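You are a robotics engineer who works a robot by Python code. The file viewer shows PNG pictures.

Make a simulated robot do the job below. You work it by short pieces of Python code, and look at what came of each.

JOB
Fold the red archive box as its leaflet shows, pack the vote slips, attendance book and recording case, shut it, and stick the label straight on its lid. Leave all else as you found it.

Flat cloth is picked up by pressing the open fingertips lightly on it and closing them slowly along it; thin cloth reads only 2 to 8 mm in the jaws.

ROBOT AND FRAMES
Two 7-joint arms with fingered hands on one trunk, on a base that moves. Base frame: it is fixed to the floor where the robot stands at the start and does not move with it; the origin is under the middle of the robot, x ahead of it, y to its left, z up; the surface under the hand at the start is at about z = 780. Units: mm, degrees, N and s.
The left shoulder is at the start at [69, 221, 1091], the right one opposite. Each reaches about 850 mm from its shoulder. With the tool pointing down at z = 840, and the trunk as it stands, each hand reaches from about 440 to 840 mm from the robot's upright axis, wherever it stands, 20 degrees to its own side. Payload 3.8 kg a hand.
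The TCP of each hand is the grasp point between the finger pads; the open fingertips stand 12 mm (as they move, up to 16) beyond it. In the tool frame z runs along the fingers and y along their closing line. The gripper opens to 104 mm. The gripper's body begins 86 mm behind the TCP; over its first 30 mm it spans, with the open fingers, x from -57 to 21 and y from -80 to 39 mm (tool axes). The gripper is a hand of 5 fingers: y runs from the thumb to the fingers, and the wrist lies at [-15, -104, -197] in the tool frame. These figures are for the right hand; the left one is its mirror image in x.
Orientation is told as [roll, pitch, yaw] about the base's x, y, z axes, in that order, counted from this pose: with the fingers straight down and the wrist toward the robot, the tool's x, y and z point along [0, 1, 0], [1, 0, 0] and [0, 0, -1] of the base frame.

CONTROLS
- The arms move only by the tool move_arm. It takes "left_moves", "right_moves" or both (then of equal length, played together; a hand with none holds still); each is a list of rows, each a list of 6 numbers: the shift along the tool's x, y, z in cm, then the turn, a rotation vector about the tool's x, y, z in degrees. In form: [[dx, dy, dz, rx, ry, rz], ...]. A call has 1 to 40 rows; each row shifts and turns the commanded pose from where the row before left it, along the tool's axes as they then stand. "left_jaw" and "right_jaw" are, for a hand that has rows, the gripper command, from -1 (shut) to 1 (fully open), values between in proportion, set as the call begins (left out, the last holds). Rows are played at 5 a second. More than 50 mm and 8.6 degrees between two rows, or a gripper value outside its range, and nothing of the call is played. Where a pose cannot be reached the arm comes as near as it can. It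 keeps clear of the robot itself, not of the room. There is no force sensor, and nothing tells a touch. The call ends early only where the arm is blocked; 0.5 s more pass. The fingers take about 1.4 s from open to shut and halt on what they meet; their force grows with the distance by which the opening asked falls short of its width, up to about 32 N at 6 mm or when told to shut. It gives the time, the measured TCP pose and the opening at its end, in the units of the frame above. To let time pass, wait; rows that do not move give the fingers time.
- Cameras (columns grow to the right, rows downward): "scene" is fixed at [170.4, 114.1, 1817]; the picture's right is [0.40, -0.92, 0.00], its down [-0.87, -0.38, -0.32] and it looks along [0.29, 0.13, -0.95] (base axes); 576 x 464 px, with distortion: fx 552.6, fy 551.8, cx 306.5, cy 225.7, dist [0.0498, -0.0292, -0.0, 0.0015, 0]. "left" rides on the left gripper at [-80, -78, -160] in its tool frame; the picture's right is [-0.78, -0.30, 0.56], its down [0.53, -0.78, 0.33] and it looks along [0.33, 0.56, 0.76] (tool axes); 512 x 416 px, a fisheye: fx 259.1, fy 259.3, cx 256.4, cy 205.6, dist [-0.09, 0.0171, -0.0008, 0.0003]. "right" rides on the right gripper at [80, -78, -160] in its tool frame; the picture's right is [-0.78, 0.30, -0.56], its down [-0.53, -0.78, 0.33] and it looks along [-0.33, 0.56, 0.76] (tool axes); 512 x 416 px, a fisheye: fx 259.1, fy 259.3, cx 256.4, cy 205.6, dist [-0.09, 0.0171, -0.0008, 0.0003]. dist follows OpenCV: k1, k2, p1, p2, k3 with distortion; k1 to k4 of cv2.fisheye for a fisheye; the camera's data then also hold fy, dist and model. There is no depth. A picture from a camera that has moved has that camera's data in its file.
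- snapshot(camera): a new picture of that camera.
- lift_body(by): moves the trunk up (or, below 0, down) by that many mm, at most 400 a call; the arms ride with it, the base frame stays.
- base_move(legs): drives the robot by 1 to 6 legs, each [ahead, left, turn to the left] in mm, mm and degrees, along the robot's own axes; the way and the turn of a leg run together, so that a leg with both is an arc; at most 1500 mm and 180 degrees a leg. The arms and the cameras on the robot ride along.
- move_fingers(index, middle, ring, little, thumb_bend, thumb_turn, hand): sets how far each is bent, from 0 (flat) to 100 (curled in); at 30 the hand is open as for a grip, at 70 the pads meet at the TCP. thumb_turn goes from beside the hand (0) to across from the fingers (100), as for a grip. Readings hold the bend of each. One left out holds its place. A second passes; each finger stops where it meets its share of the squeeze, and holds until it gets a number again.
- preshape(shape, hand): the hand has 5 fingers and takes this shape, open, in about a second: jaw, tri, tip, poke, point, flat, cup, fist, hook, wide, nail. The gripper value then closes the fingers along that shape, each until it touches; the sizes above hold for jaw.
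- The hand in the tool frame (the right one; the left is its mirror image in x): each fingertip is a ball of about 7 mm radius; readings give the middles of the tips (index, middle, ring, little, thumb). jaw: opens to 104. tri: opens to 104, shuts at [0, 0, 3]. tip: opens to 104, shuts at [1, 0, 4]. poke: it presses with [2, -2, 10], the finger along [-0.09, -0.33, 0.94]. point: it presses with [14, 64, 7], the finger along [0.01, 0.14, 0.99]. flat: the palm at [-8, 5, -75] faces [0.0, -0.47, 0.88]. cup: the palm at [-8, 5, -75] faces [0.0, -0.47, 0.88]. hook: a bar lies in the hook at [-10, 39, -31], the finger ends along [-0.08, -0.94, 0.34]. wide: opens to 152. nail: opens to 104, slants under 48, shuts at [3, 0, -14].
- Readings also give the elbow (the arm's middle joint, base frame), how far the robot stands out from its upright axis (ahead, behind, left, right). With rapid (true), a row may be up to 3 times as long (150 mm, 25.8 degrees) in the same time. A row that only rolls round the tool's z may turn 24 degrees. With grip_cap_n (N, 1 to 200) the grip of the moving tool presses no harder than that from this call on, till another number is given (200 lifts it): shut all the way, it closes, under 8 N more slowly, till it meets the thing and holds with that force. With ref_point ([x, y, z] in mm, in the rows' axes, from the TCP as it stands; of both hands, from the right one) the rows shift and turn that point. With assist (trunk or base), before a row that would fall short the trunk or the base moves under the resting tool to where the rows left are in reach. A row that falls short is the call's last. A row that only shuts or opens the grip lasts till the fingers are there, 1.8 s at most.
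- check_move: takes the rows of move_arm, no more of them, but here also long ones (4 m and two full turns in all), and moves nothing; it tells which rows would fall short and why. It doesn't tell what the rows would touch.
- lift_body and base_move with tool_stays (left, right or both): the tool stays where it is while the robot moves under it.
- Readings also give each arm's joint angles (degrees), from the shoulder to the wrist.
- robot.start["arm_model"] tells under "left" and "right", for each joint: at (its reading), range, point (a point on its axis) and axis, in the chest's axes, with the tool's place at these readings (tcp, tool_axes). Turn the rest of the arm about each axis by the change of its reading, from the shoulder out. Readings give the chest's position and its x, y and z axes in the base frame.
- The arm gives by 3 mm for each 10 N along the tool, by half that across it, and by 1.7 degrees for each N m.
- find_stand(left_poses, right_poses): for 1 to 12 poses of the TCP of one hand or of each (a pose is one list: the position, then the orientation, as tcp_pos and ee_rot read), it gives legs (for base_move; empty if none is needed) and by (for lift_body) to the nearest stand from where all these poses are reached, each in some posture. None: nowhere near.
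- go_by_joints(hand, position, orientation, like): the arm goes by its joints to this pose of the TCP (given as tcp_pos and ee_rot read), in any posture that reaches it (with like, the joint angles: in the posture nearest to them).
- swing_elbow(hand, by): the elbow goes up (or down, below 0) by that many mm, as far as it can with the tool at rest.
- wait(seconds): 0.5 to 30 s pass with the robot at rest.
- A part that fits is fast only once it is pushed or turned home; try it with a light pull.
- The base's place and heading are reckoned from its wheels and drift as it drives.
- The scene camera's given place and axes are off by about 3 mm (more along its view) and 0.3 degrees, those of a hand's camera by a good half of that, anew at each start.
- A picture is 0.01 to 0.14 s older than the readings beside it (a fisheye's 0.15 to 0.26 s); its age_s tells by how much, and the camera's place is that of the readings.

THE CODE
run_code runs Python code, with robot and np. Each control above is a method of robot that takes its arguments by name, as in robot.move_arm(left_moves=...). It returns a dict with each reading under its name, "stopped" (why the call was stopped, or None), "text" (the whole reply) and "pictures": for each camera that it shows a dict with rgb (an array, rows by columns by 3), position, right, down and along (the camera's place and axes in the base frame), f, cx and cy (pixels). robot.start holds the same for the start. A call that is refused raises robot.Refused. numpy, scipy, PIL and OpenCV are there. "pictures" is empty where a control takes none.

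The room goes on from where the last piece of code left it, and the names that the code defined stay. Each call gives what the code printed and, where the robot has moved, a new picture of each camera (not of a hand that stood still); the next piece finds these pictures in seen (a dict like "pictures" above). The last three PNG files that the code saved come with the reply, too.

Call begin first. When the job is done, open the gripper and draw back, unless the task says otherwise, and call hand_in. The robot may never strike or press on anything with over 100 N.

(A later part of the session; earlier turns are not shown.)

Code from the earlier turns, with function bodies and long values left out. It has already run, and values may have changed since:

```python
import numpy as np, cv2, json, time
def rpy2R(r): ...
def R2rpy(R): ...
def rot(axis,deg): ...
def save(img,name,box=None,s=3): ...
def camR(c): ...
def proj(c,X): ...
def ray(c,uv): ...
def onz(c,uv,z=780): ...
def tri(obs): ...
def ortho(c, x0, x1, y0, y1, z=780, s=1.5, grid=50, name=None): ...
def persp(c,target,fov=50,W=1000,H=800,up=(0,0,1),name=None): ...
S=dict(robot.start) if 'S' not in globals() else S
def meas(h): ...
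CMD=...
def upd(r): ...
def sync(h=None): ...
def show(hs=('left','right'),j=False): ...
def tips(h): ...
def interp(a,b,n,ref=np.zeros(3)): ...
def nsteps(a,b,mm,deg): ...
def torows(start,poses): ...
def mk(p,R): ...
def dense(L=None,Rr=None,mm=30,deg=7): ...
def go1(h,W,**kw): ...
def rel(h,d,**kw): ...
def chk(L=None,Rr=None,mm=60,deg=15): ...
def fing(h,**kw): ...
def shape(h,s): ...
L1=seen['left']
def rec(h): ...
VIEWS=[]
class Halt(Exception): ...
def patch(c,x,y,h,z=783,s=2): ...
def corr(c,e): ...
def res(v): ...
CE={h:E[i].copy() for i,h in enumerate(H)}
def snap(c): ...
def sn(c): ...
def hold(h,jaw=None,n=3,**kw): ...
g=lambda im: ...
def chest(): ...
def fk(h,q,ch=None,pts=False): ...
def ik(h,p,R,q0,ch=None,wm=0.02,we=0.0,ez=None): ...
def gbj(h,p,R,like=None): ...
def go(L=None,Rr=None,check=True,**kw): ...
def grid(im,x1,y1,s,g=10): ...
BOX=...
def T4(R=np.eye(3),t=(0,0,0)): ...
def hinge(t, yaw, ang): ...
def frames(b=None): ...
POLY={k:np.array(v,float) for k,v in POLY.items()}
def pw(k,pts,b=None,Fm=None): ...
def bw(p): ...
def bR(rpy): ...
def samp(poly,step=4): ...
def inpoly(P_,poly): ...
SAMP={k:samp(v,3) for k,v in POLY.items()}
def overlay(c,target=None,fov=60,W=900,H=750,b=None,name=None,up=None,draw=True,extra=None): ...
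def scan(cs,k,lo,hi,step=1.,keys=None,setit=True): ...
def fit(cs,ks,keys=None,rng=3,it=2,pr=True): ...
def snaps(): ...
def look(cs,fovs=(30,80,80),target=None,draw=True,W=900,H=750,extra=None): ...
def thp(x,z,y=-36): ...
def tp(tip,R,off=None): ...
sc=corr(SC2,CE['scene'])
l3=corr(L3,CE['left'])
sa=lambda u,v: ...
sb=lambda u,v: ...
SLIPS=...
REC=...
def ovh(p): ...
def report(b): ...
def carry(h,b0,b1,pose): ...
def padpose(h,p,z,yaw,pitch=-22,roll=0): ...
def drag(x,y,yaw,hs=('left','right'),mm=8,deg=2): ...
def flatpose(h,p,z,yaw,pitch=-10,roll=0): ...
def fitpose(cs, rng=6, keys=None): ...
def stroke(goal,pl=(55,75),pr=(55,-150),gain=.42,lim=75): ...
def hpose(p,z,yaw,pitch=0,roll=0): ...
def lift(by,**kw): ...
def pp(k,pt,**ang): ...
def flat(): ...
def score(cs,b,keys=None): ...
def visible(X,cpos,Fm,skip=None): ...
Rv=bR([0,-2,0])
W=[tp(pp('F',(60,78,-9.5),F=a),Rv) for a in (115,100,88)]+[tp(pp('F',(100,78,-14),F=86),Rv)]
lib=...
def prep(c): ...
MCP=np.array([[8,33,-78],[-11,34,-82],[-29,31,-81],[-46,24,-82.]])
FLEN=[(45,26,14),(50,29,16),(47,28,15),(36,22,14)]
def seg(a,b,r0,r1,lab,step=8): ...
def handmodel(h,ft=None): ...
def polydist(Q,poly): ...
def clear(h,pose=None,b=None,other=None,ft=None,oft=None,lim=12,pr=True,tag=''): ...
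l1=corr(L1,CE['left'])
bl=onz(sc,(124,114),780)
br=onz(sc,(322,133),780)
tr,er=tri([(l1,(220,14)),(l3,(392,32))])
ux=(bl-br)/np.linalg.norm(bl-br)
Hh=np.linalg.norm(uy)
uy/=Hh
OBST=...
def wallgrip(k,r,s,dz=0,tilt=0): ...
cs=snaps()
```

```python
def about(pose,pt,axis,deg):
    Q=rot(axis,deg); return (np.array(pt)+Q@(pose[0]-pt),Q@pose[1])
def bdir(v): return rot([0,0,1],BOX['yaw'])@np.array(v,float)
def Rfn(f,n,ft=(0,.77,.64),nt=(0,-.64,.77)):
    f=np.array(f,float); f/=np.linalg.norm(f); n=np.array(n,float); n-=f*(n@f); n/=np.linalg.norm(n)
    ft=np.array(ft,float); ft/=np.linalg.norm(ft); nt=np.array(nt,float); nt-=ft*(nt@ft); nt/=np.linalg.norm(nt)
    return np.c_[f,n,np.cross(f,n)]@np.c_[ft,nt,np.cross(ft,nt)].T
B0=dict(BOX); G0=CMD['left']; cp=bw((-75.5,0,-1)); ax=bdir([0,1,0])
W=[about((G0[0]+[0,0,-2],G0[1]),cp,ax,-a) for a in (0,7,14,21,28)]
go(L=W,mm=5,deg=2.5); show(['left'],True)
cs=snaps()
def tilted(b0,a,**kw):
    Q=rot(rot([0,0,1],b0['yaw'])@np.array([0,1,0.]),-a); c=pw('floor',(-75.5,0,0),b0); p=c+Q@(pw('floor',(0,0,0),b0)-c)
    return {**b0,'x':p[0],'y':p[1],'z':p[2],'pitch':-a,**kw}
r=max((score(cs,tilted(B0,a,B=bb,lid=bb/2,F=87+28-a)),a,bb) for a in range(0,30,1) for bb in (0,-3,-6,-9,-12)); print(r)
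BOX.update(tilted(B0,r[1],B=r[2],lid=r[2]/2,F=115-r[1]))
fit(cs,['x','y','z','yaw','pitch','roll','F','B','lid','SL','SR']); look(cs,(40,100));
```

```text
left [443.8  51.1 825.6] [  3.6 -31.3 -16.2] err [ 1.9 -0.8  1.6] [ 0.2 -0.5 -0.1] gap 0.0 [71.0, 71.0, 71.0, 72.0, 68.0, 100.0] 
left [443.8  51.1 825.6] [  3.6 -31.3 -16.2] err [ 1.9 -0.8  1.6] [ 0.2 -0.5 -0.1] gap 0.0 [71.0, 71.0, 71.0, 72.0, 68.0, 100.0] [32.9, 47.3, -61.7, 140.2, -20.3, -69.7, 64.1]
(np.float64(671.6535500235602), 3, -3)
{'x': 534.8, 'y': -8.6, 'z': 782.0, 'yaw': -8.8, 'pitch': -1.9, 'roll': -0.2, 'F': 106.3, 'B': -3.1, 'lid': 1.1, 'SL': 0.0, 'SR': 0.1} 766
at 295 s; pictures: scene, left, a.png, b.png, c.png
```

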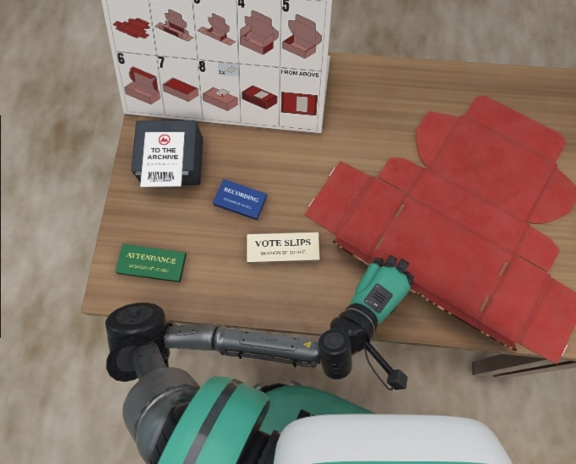

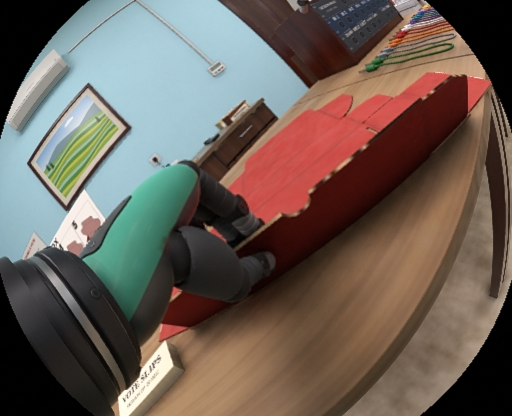

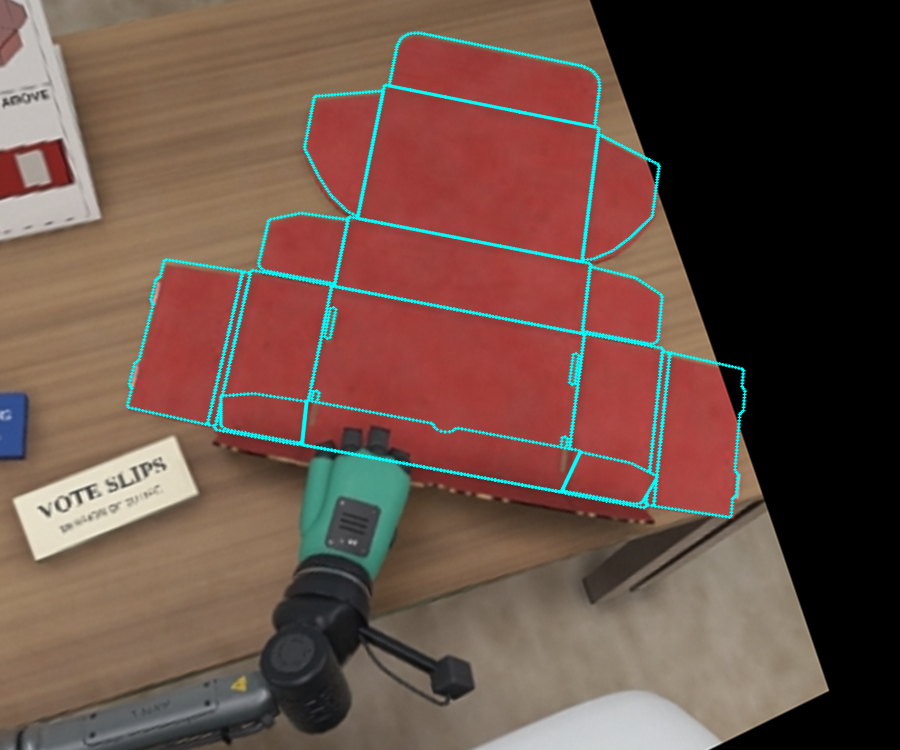

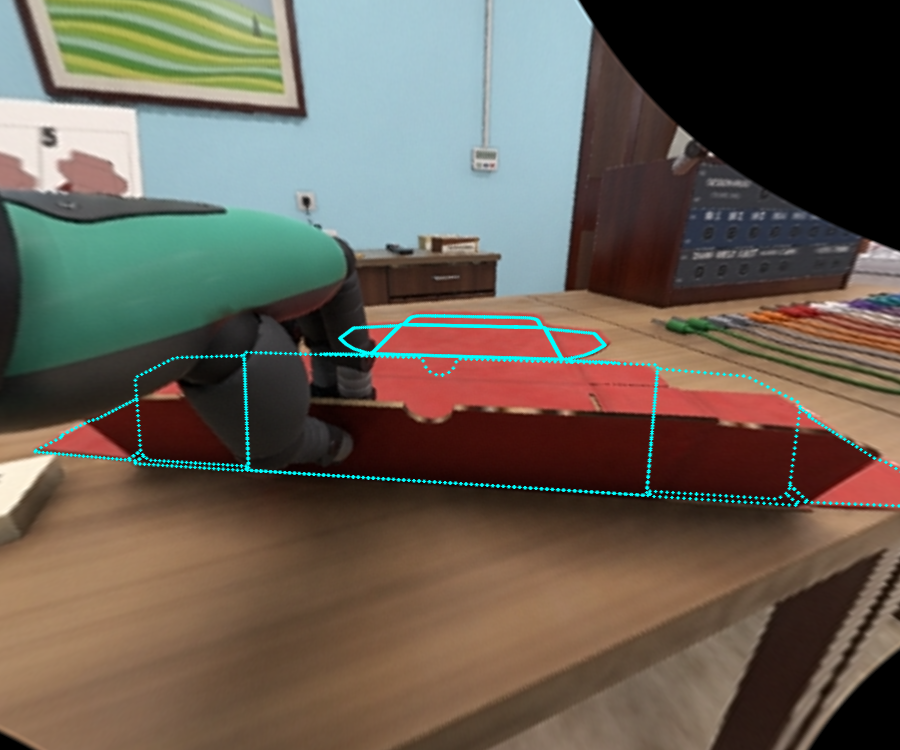

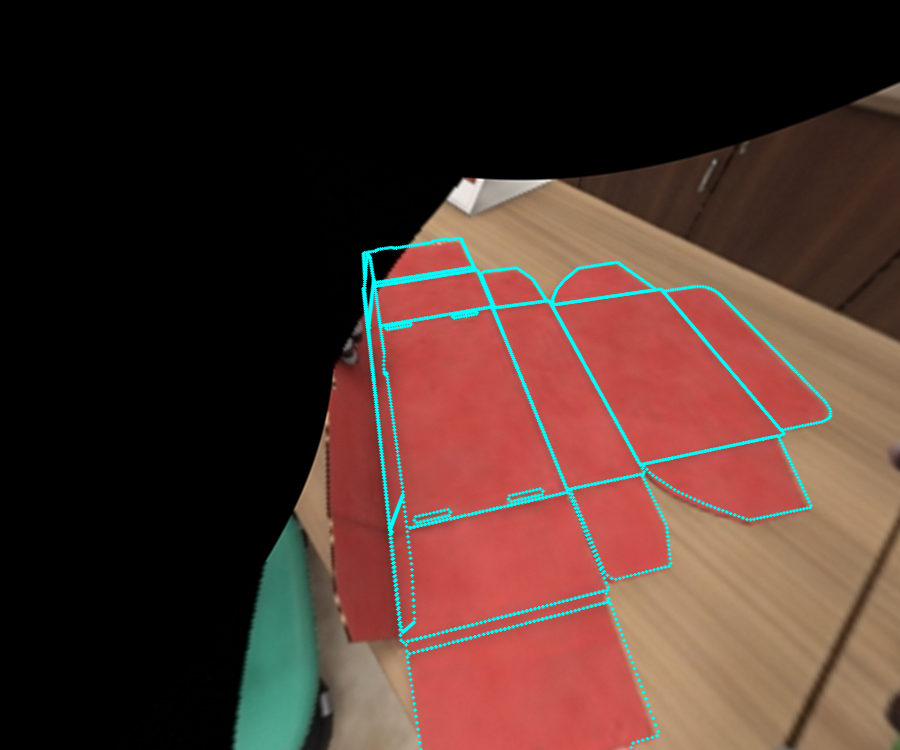

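```python
W=[about((G0[0]+[0,0,0],G0[1]),cp,ax,-a) for a in (21,14,7,0)]
go(L=W,mm=6,deg=3.5)
BOX.update(B0); cs=snaps(); fit(cs,['x','y','yaw','F']); B0=dict(BOX); G0=CMD['left']
shape('right','flat')
tipend=pw('tuck',(67,0))
go(L=[about(G0,tipend,ax,a) for a in (4,8,12,16,20)],mm=10,deg=3); show(['left'],True)
cs=snaps()
def hung(b0,h,s):
    # front crease h above the table, sag s degrees at the back and lid creases
    L=[151,72.8,148,67]
    from scipy.optimize import brentq
    f=lambda a:L[0]*np.sin(np.radians(a))+L[1]*np.sin(np.radians(a-s))+L[2]*np.sin(np.radians(a-2*s))+L[3]*np.sin(np.radians(a-2.4*s))-h
    a=brentq(f,-5,70); return a
c0=about((pw('floor',(-75.5,0,0),B0),np.eye(3)),tipend,ax,20)[0]; print(c0)
res_=[]
for s in range(0,16,1):
    a=hung(B0,c0[2]-781,s); p=c0+rot(ax,a)@bdir([75.5,0,0])
    b={**B0,'x':p[0],'y':p[1],'z':p[2],'pitch':a,'B':s,'lid':s,'tuck':.4*s,'F':87+20-a}; res_.append((score(cs,b),s,b))
r=max(res_,key=lambda t:t[0]); print(r[:2]); BOX.update(r[2])
fit(cs,['x','y','z','yaw','pitch','roll','F','B','lid','tuck','SL','SR'],it=3); look(cs,(44,100));
```

```text
left [466.6  47.  831.6] [  0.1  -3.4 -14.9] err [ 1.2 -1.2 -1. ] [-0.  -0.4  0.1] gap 0.0 [71.0, 71.0, 72.0, 72.0, 68.0, 100.0] 
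{'x': 535.3, 'y': -8.3, 'yaw': -7.8, 'F': 89.3} 1264
left [510.4  40.3 977.5] [ -1.8  16.5 -15.1] err [ 1.2 -0.9 -2.9] [ 0.2 -0.5  0. ] gap 0.0 [71.0, 71.0, 72.0, 72.0, 68.0, 100.0] 
left [510.4  40.3 977.5] [ -1.8  16.5 -15.1] err [ 1.2 -0.9 -2.9] [ 0.2 -0.5  0. ] gap 0.0 [71.0, 71.0, 72.0, 72.0, 68.0, 100.0] [87.5, 26.1, -55.5, 100.2, 65.1, -105.0, 47.5]
[486.6  -2.2 930.7]
(np.float64(1105.9685358045563), 2)
{'x': 555.7, 'y': -11.8, 'z': 902.8, 'yaw': -7.1, 'pitch': 21.6, 'roll': 1.4, 'F': 87.0, 'B': 1.9, 'lid': 1.5, 'tuck': -1.2, 'SL': 0.5, 'SR': 0.5} 1242
at 302 s; pictures: scene, right, left, a.png, b.png, c.png
```

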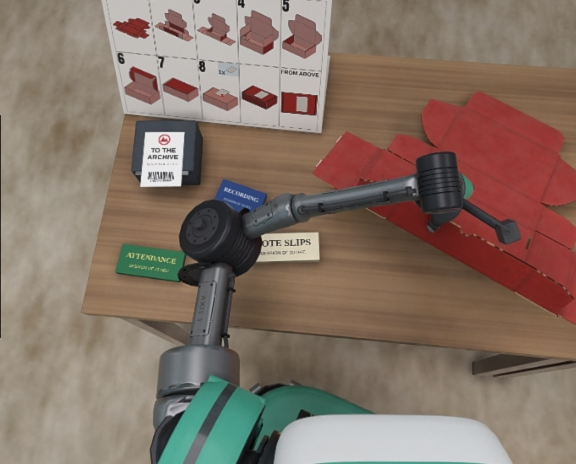

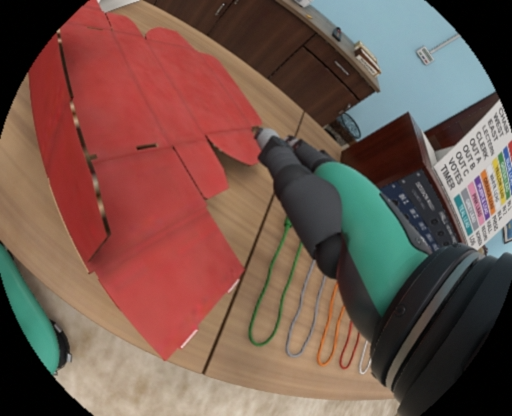

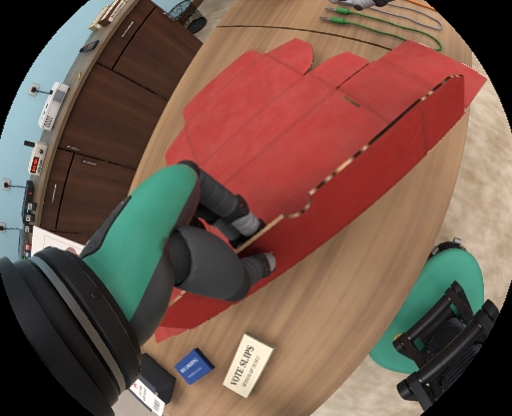

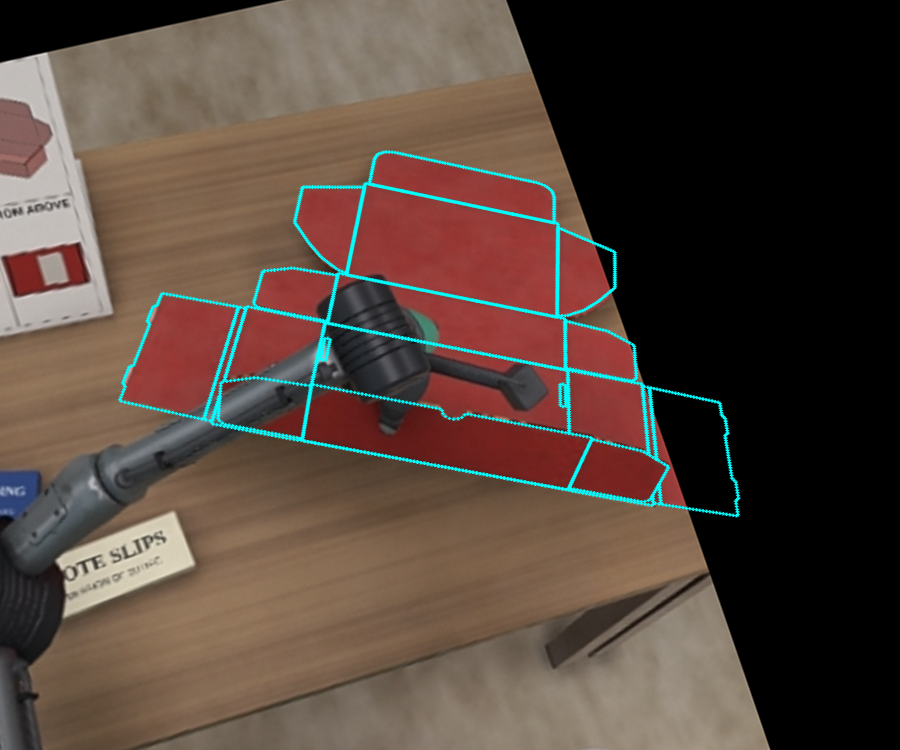

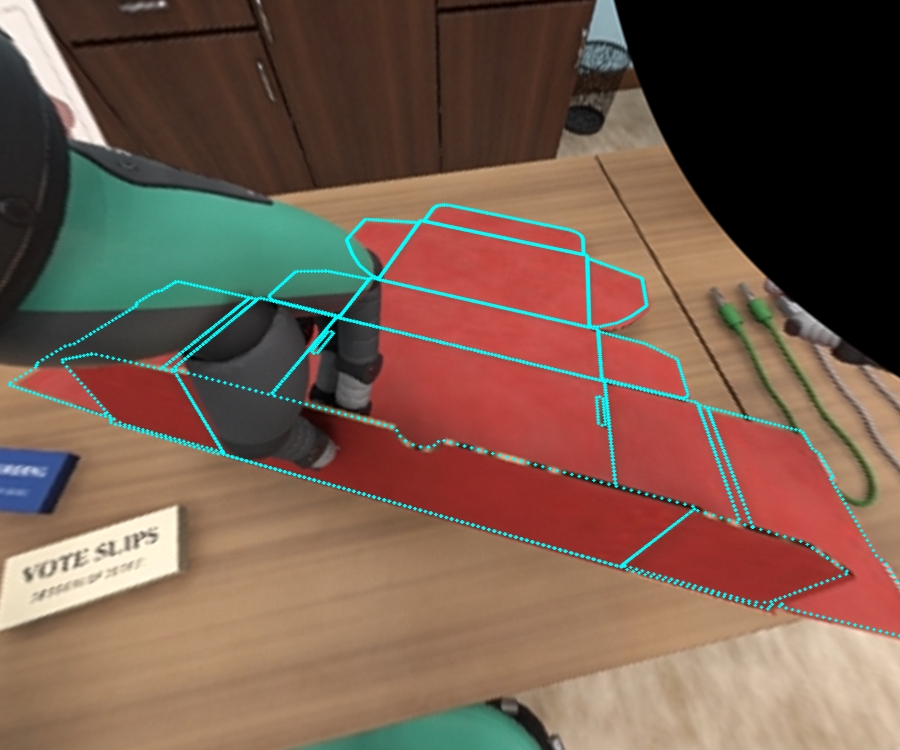

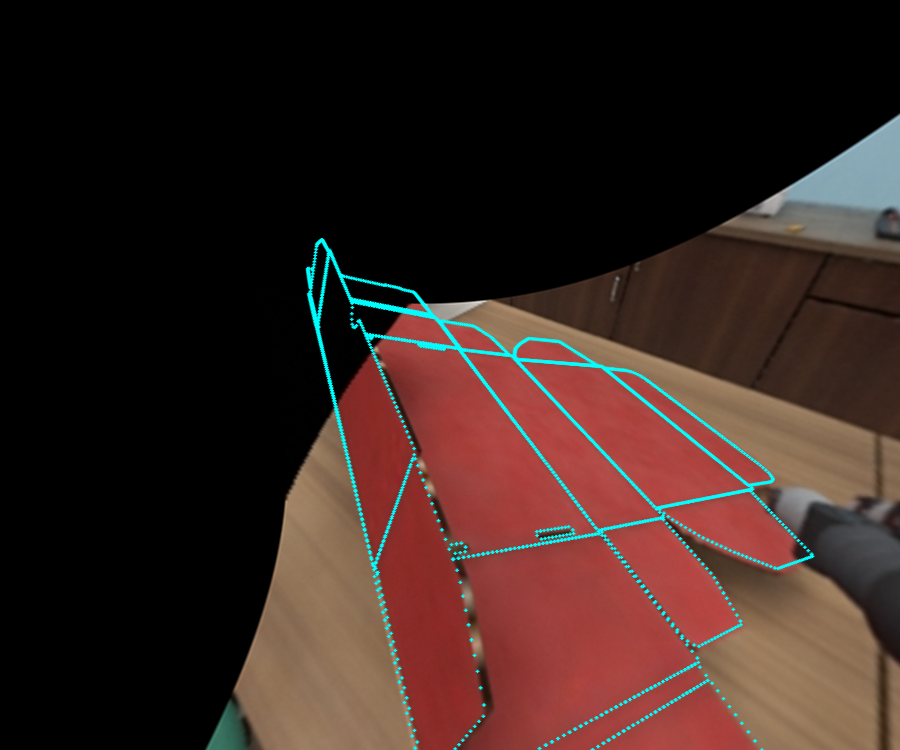

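```python
fing('right',index=24,middle=24,ring=24,little=24); upd(robot.wait(seconds=.5)); print(S['right_fingertips'])
rc=snap('right'); print('patch box corner',onz(corr(VIEWS[1],CE['right']),[(355,147),(425,213)],780))
MR=np.array(S['right_fingertips'][1])
def backpose(b,th,r,s=-78,roll=None,slope=12,inn=0,off=-8.5):
    q=pw('B',(r,s,off),{**b,'B':th}); roll=th if roll is None else roll
    Z=rot([0,0,1],b['yaw']); n=np.array([-np.sin(np.radians(roll)),0,np.cos(np.radians(roll))])
    f=np.array([-np.sin(np.radians(inn)),np.cos(np.radians(inn)),-np.tan(np.radians(slope))])
    return tp(q,Rfn(Z@f,Z@n),MR)
q=np.array(S['right_joint angles'])
for th,r,roll,sl,inn in ((45,95,22,12,-8),(60,90,45,12,-8),(80,80,70,15,-8),(100,70,90,18,-8),(128,62,110,22,-8)):
    p=backpose(B0,th,r,roll=roll,slope=sl,inn=inn); q,e,m=ik('right',*p,q); print(th,p[0],R2rpy(p[1]),q,round(e,1),round(m),'elbow,wrist',fk('right',q,pts=True)[[3,5]].ravel())
    clear('right',p,{**B0,'B':th})
```

```text
[[7.1, 67.0, -0.4], [-11.2, 69.6, 1.9], [-28.0, 67.6, -3.5], [-49.1, 61.4, -22.1], [40.7, 56.4, -47.5]]
patch box corner [[ 953.6 -357.9  780. ]
 [1070.8 -850.8  780. ]]
45 [ 654.  -146.8  896.3] [146.4  47.5  53. ] [ 59.3  17.4  -9.6  36.  109.5 -87.9  61.4] 0.0 27 elbow,wrist [ 294.7 -305.3  922.5  612.3 -363.   856.9]
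 r B:littletip -8,little -4,ringtip -1 | eBR:palm -9,little -6,ring 5 | lid:ringtip -5,middletip 0,ring 3 | wR:thumb 3,ring 6,index 12
60 [ 616.5 -140.6  902.8] [118.8  36.3  39.2] [ 56.5  21.5 -15.3  45.3 113.2 -88.5  43.2] 0.0 27 elbow,wrist [ 281.9 -322.4  915.2  606.7 -362.6  877.7]
 r B:littletip -2,ringtip -2,little 3 | eBR:palm 1,little 2,littletip 5 | lid:ringtip -2,middletip 0,indextip 4 | wR:thumb -2,ring 10,index 11
80 [ 572.6 -133.6  895.1] [93.7 22.7 32.9] [ 52.4  28.6 -21.7  60.  114.4 -85.5  25.7] 0.0 29 elbow,wrist [ 259.7 -352.9  909.8  589.1 -356.2  909.9]
 r B:ringtip -1,littletip 3,middletip 3 | eBR:littletip 4,little 8,palm 12 | lid:middletip 0,indextip 3,ringtip 3 | wR:thumb -3,index 12
100 [ 540.5 -130.8  876.9] [76.4 12.2 33.4] [ 49.6  34.7 -26.   71.1 113.2 -81.9  12.1] 0.0 33 elbow,wrist [ 241.1 -378.2  911.1  568.4 -346.3  930. ]
 r B:middletip 0,ringtip 0,littletip 5 | eBR:littletip 6,little 12 | lid:middletip 1,indextip 3,index 9 | wR:thumb 7
128 [ 511.5 -130.3  850.4] [59.9  4.1 37.6] [ 47.   41.  -30.1  81.9 110.1 -77.2  -0.1] 0.0 38 elbow,wrist [ 222.  -403.   917.1  542.5 -331.3  943.6]
 r B:ringtip -1,middletip 0,littletip 5 | eBR:littletip 5 | lid:indextip 6,middletip 6
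at 304 s; pictures: scene, right
```

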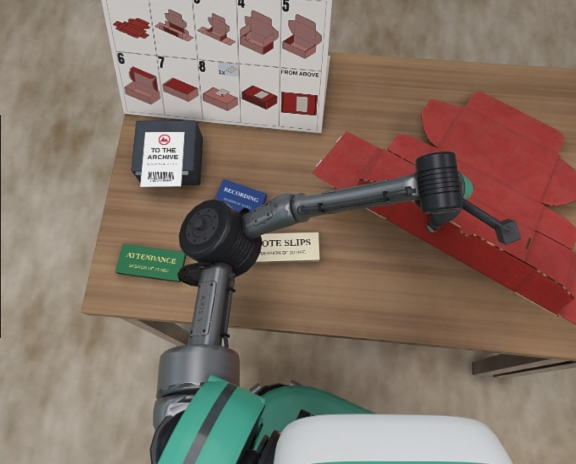

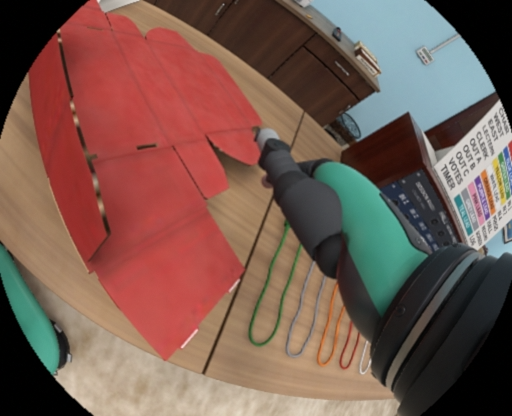

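```python
lib=r'''
def jpath(h,qs,n=8):
    q=np.array(S[h+'_joint angles'],float); out=[]
    for q1 in qs:
        k=max(1,int(np.ceil(np.abs(q1-q).max()/n)))
        out+=[fk(h,q+(q1-q)*t) for t in np.arange(1,k+1)/k]; q=q1
    return out
def worst(h,W,b=None,other=None,mm=15,deg=6,lim=12,ft=None,skip=()):
    out=dense(W if h=='left' else None,W if h=='right' else None,mm,deg)[h]; res={}
    for i,p in enumerate(out):
        for k,v in clear(h,p,b,other,ft=ft,lim=lim,pr=False).items():
            if k in skip: continue
            if k not in res or v[0][0]<res[k][0]: res[k]=(v[0][0],v[0][1],i)
    print(h,len(out),'steps; nearest:',res); return res
'''
open('lib8.py','w').write(lib); exec(lib)
OBST['patch']=(T4(np.c_[[-.23,.97,0],[0,0,1],[.97,.23,0]],(954,-358,780)),np.array([(0,0),(-600,0),(-600,450),(0,450.)]))
go(L=[about(G0,tipend,ax,a) for a in (24,27)],mm=10,deg=3)
Bh=dict(BOX); Q=rot(ax,7); p=tipend+Q@(np.array([BOX['x'],BOX['y'],BOX['z']])-tipend); BOX.update(x=p[0],y=p[1],z=p[2],pitch=BOX['pitch']+7)
cs=snaps(); fit(cs,['x','y','z','yaw','pitch','roll','F','B','lid'],it=2)
Z=rot([0,0,1],B0['yaw'])
def up_pose(x,y,z,roll,slope=12,inn=-8):
    n=np.array([-np.sin(np.radians(roll)),0,np.cos(np.radians(roll))]); f=np.array([-np.sin(np.radians(inn)),np.cos(np.radians(inn)),-np.tan(np.radians(slope))])
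    return tp(pw('floor',(x,y,z),B0),Rfn(Z@f,Z@n),MR)
P1=up_pose(125,-260,130,15,15); P2=up_pose(132,-225,66,0,10); P3=up_pose(145,-78,64,0,10)
q0=np.array(S['right_joint angles'])
qa,e,m=ik('right',*up_pose(100,-330,190,60,25),[60,40,-20,70,110,-85,40]); print(qa,e,m)
q1,e,m=ik('right',*P1,qa); print(q1,e,m)
for P_ in (P2,P3): print(ik('right',*P_,q1))
qm,e,m=ik('right',[560,-420,1010],[0,0,30],q0); print(qm,e,m)
W=[mk([560,-420,1010],[0,0,30])]
Sq=S['right_joint angles']; S['right_joint angles']=list(qm); W+=jpath('right',[qa,q1]); S['right_joint angles']=Sq
worst('right',W+[P2,P3],lim=30); chk(Rr=W+[P2,P3]);
```

```text
left [ 536.4   36.5 1023.4] [ -2.8  23.7 -15.3] err [ 0.2 -0.4 -3.8] [ 0.1 -0.2  0.2] gap 0.0 [71.0, 71.0, 72.0, 72.0, 68.0, 100.0] 
{'x': 572.5, 'y': -14.0, 'z': 942.7, 'yaw': -7.0, 'pitch': 28.9, 'roll': 1.4, 'F': 86.3, 'B': 1.6, 'lid': 2.3} 1122
[  84.4   48.5  -42.9   28.6  126.3 -113.5   27.2] 0.02239783069103933 1.4949156173595526
[  60.    38.   -10.8   39.7  120.8 -100.1   75.5] 0.007895668870549226 14.946422660044888
(array([ 58.1,  28.9,  -2.6,  29.4, 113.6, -98.7,  80.1]), 0.013642044514108541, 16.278103142635814)
(array([ 51.9,  17. ,  -5.4,  46.1, 110.3, -82.3,  86.1]), 0.0027909828995263445, 32.669103873253164)
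[ 73.9  69.7 -34.   84.6  90.2 -83.6 -20.5] 0.02037271769051651 31.433906044874377
right 63 steps; nearest: {'iR': (0, 'ringtip', 46), 'table': (11, 'wrist', 61), 'eBR': (17, 'thumb', 62), 'wR': (5, 'thumb', 62), 'B': (18, 'indextip', 60), 'lid': (17, 'indextip', 62)}
23 every row is in reach
right fingertips at the last pose, as now bent (base frame): [[686.0, -111.0, 842.0], [669.0, -103.0, 843.0], [652.0, -103.0, 840.0], [626.0, -115.0, 834.0], [707.0, -161.0, 821.0]]
at 306 s; pictures: scene, left
```

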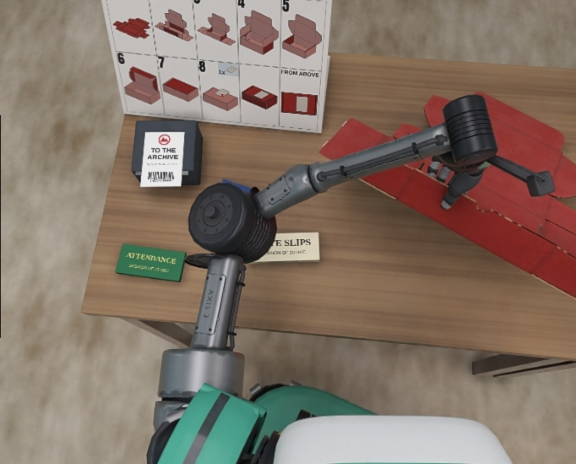

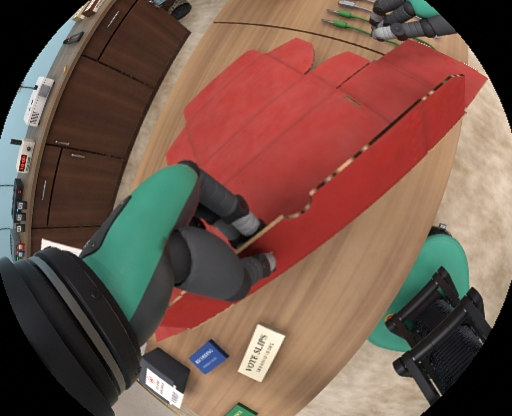

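```python
clear('right',lim=40)
P1=up_pose(110,-310,100,15,14); P2=up_pose(134,-235,64,0,12); P3=up_pose(143,-78,62,0,13)
qa,e,m=ik('right',*up_pose(60,-350,190,65,25),qa); print(qa,e,m)
q1,e,m=ik('right',*P1,qa); print(q1,e,m)
W=[mk([560,-330,1010],[0,0,20]),mk([560,-430,1010],[0,0,30])]
Sq=S['right_joint angles']; S['right_joint angles']=list(qm); W+=jpath('right',[qa,q1]); S['right_joint angles']=Sq
r=worst('right',W+[P2],lim=30); worst('right',W+[P2,P3],lim=30)
if min(v[0] for v in r.values())>=8:
    go(Rr=W+[P2],mm=25,deg=6); show(['right'],True); print(S['right_elbow'])
    cs=snaps(); look(cs,(44,100),target=pw('B',(60,-100)))
```

```text
r SR:indextip 37 | iR:indextip 33,middletip 36
[  73.2   59.9  -39.7   46.9  134.3 -110.1   26.5] 0.010080083136262083 4.946161756052277
[  69.8   37.5   -9.3   15.8  112.  -111.1   62.7] 0.12404082668104532 3.8981309485327955
right 50 steps; nearest: {'table': (20, 'wrist', 49)}
right 61 steps; nearest: {'table': (20, 'wrist', 49), 'eBR': (13, 'thumb', 60), 'wR': (5, 'thumb', 60), 'B': (20, 'indextip', 58), 'lid': (20, 'indextip', 59), 'iR': (19, 'wrist', 60)}
right [ 633.2 -302.9  894.4] [179.9  51.7  74.3] err [-1.6  2.4 -3.8] [ 0.  -0.1  0.2] gap 42.9 [24.0, 24.0, 24.0, 24.0, 34.0, 18.0] 
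right [ 633.2 -302.9  894.4] [179.9  51.7  74.3] err [-1.6  2.4 -3.8] [ 0.  -0.1  0.2] gap 42.9 [24.0, 24.0, 24.0, 24.0, 34.0, 18.0] [61.0, 33.0, -16.7, 26.4, 124.6, -97.4, 77.5]
[275.6, -372.0, 950.5]
at 315 s; pictures: scene, right, a.png, b.png, c.png
```

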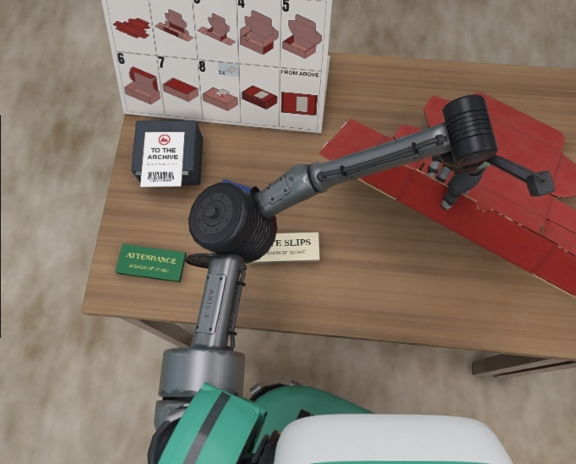

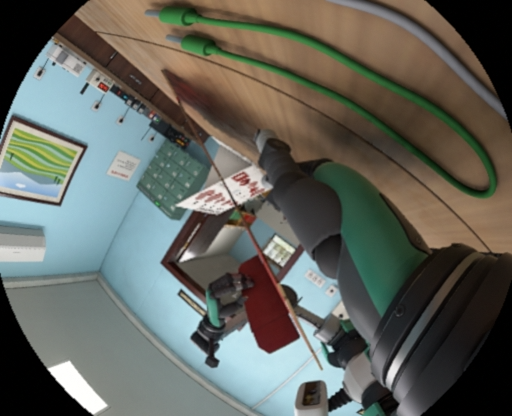

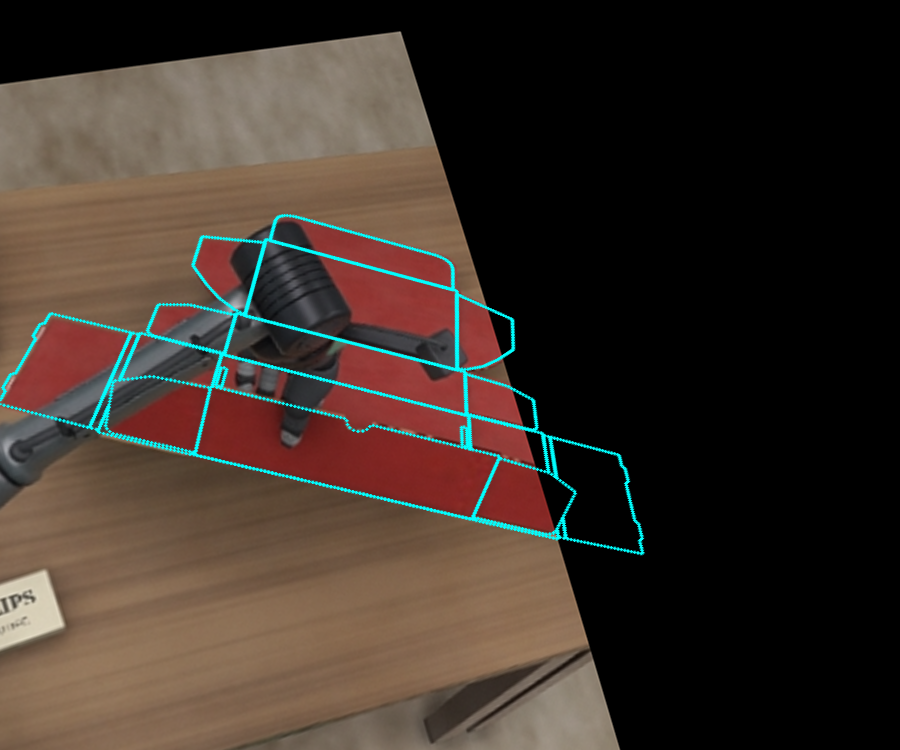

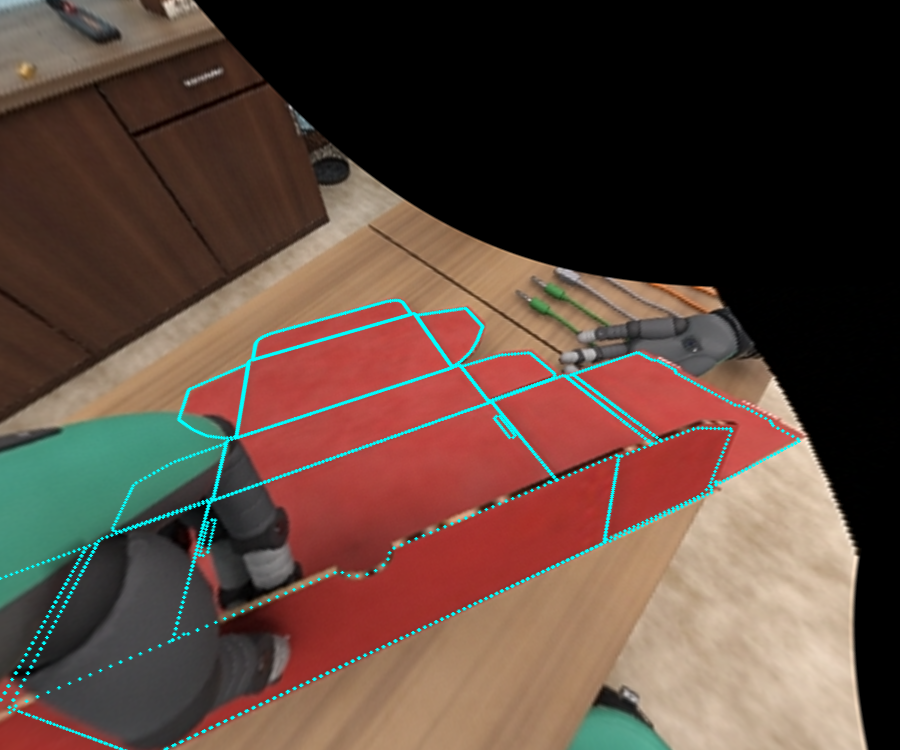

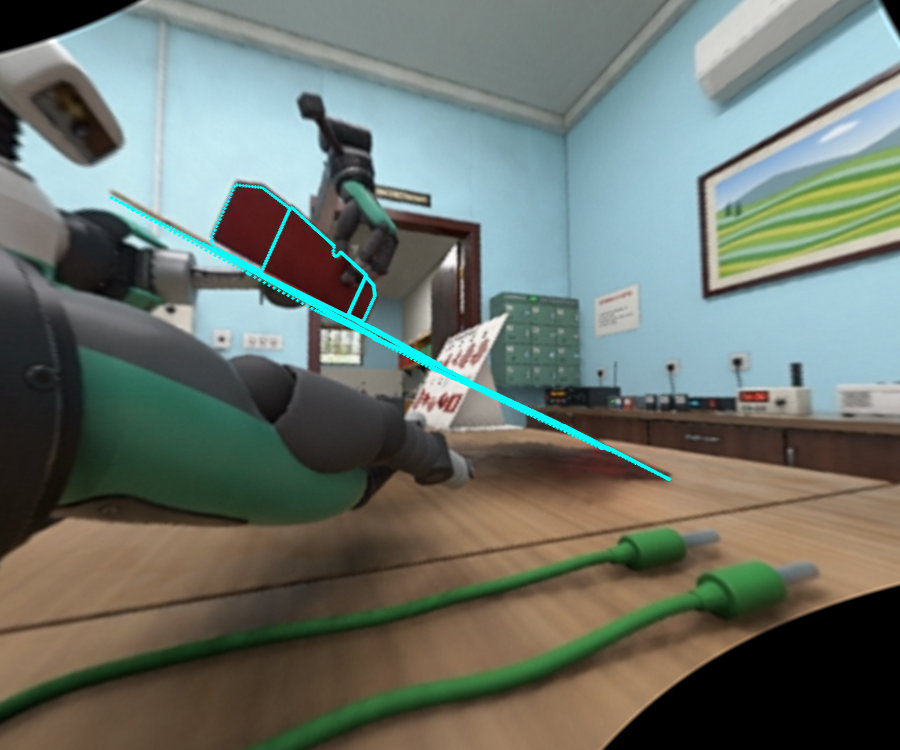

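```python
go(Rr=[P3],mm=15)
go(L=[about(G0,tipend,ax,a) for a in (22,16,10,6)],mm=10,deg=3,quiet=True)
P4=up_pose(143,-78,62,18,13)
go(L=[about((G0[0]+[0,0,1],G0[1]),cp,ax,-8)],Rr=[P4],mm=6,deg=3)
cs=snaps()
r=max(((score(cs,tilted(B0,a,B=bb,lid=ll,F=87-8+a)),a,bb,ll) for a in range(4,26,2) for bb in (-3,0,3,6,10) for ll in (0,-3))); print(r)
BOX.update(tilted(B0,r[1],B=r[2],lid=r[3],F=79+r[1]))
fit(cs,['x','y','z','yaw','pitch','roll','F','B','lid','wR','eBR'],it=3); look(cs,(44,100),target=pw('B',(0,-50)));
```

```text
right [ 665.1 -147.3  891.8] [-179.4   52.7   75. ] err [-0.2  2.8 -5.1] [0.1 0.3 0.3] gap 42.9 [24.0, 24.0, 24.0, 24.0, 34.0, 18.0] 
left [459.4  49.3 831.6] [  1.1 -11.  -15.2] err [ 1.4 -0.1 -1.3] [ 0.2 -0.1 -0.1] gap 0.0 [71.0, 71.0, 72.0, 72.0, 68.0, 100.0] 
right [ 651.9 -142.   896.4] [151.8  50.   56.3] err [ 0.2  3.9 -1.8] [-0.   0.3  0.1] gap 42.4 [24.0, 25.0, 24.0, 24.0, 34.0, 18.0] 
(np.float64(671.3416142690469), 16, 3, -3)
{'x': 535.4, 'y': -9.9, 'z': 803.5, 'yaw': -6.5, 'pitch': -15.7, 'roll': -2.2, 'F': 90.8, 'B': 3.6, 'lid': -2.9, 'wR': -0.6, 'eBR': 5.8} 1033
at 325 s; pictures: scene, right, left, a.png, b.png, c.png
```

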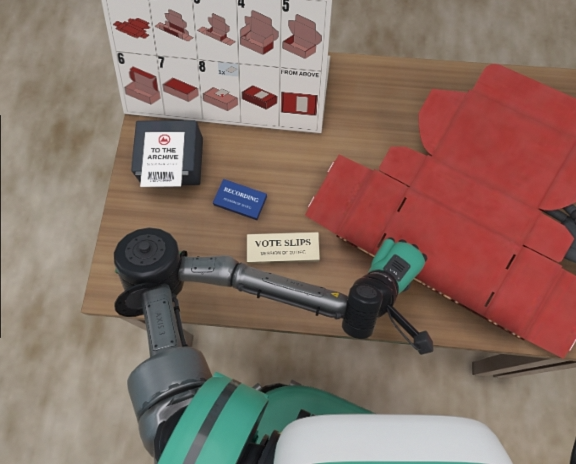

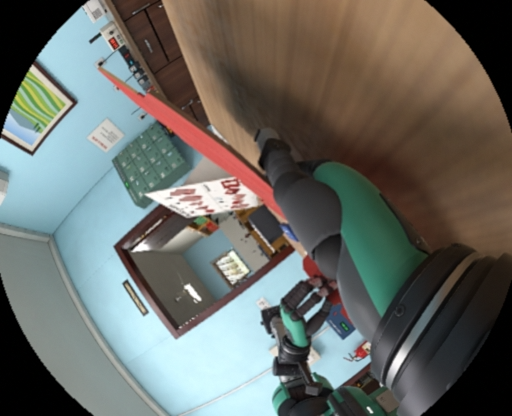

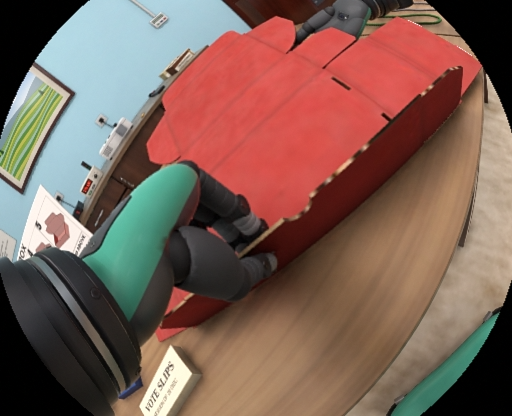

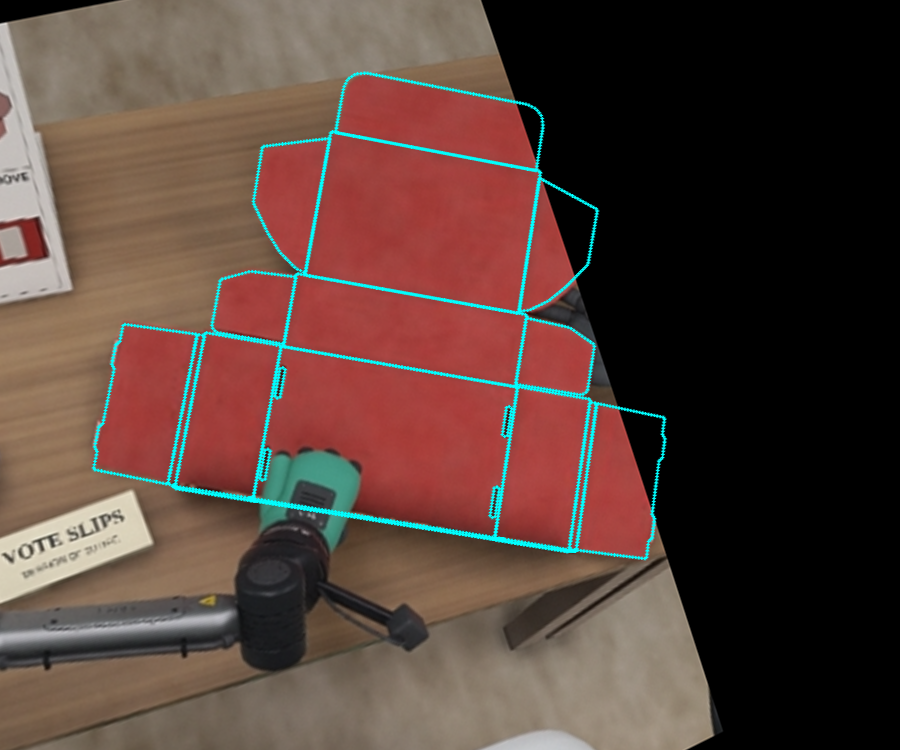

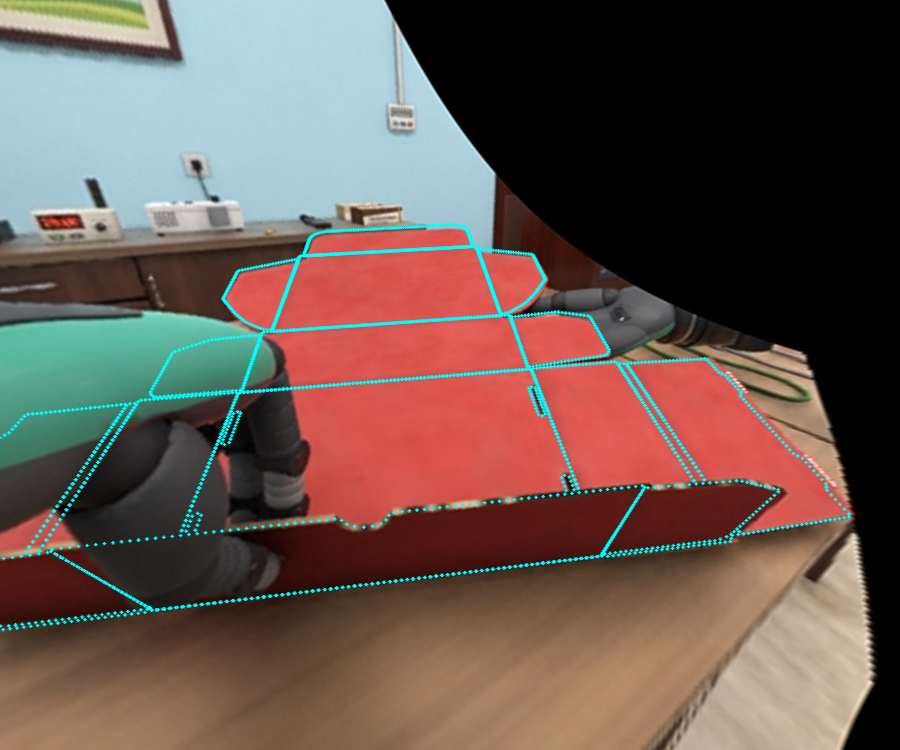

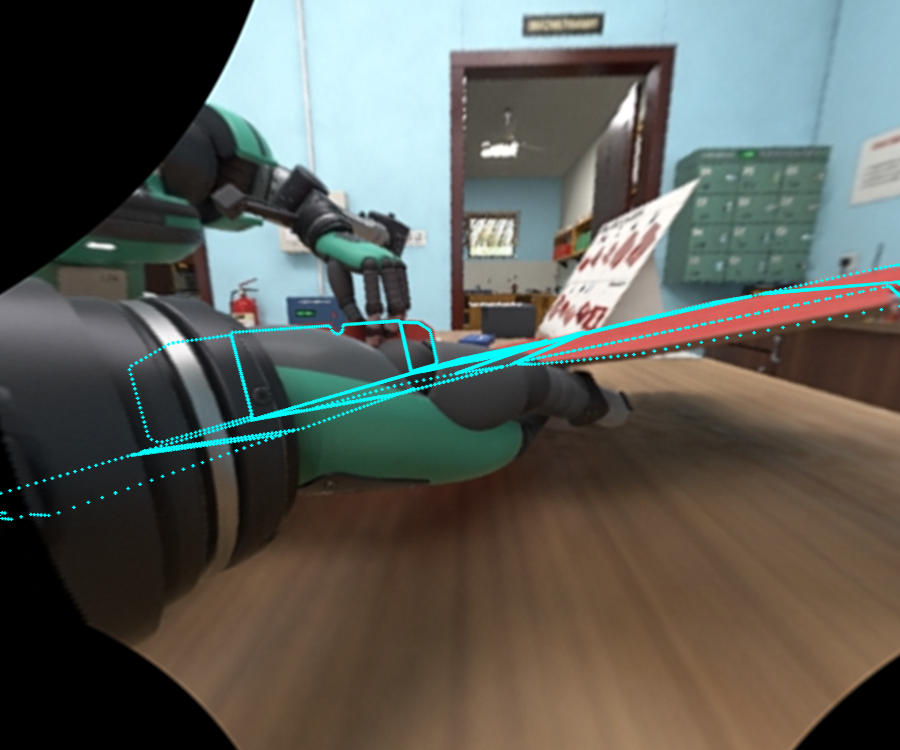

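```python
hold('left',-0.3); rel('left',[-8,0,70],mm=12,quiet=True)
cs=snaps(); fit(cs,['x','y','z','yaw','pitch','roll','F','B','lid'],it=3)
c_=pw('floor',(-75.5,0,0)); p=c_+rot([0,0,1],BOX['yaw'])@np.array([75.5,0,0]); B1={**BOX,'x':p[0],'y':p[1],'z':780.7,'pitch':0,'roll':0}
def hp(b,p,z,yaw,pitch=0,roll=0):
    q=pw('floor',p,b); q[2]=z; return (q,rot([0,0,1],b['yaw'])@rpy2R([roll,pitch,yaw]))
W=[hp(B1,(-30,30),900,-50),hp(B1,(3,15),890,-80)]
go(L=W,lj=1); clear('left',hp(B1,(3,15),825,-80),lim=20)
go(L=[hp(B1,(3,15),825,-80)],mm=15,quiet=True); go(L=[hp(B1,(3,15),788,-80)],mm=4); show(['right'])
cs=snaps(); BOX.update(B1); BOX['lid']=0;BOX['eBR']=0;BOX['wR']=0; print(scan(cs,'B',20,70))
fit(cs,['x','y','z','yaw','pitch','roll','F','B','lid','wR','eBR'],it=3); look(cs,(44,100),target=pw('B',(0,-50)));
```

```text
{'x': 531.1, 'y': -6.7, 'z': 809.8, 'yaw': -7.7, 'pitch': -16.9, 'roll': -2.6, 'F': 87.0, 'B': 3.5, 'lid': -3.6} 1124
left [542.7   6.4 888.9] [ -0.1   0.2 -87.7] err [ 3.4 -0.9 -1.1] [0.2 0.1 0. ] gap 98.8 [30.0, 30.0, 30.0, 31.0, 34.0, 98.0] 
 l floor:middletip -7,ringtip -7,indextip -1 | B:littletip 9,ring 18,little 19
left [543.    5.2 793.2] [  0.5  -1.4 -87.8] err [ 3.7 -2.1  5.2] [-1.4 -0.6 -0.1] gap 98.7 [30.0, 29.0, 30.0, 31.0, 34.0, 97.0] 
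right [ 650.5 -143.7  896.2] [150.8  49.7  55.5] err [-1.2  2.2 -2. ] [-0.2 -0.4  0.1] gap 42.8 [24.0, 24.0, 24.0, 27.0, 34.0, 18.0] 
(np.float64(54.0), np.float64(76.97286552499497))
{'x': 533.8, 'y': -12.4, 'z': 774.6, 'yaw': -10.5, 'pitch': 0.2, 'roll': -1.1, 'F': 83.8, 'B': 54.4, 'lid': 0.2, 'wR': 3.6, 'eBR': 8.9} 995
at 336 s; pictures: scene, left, a.png, b.png, c.png
```

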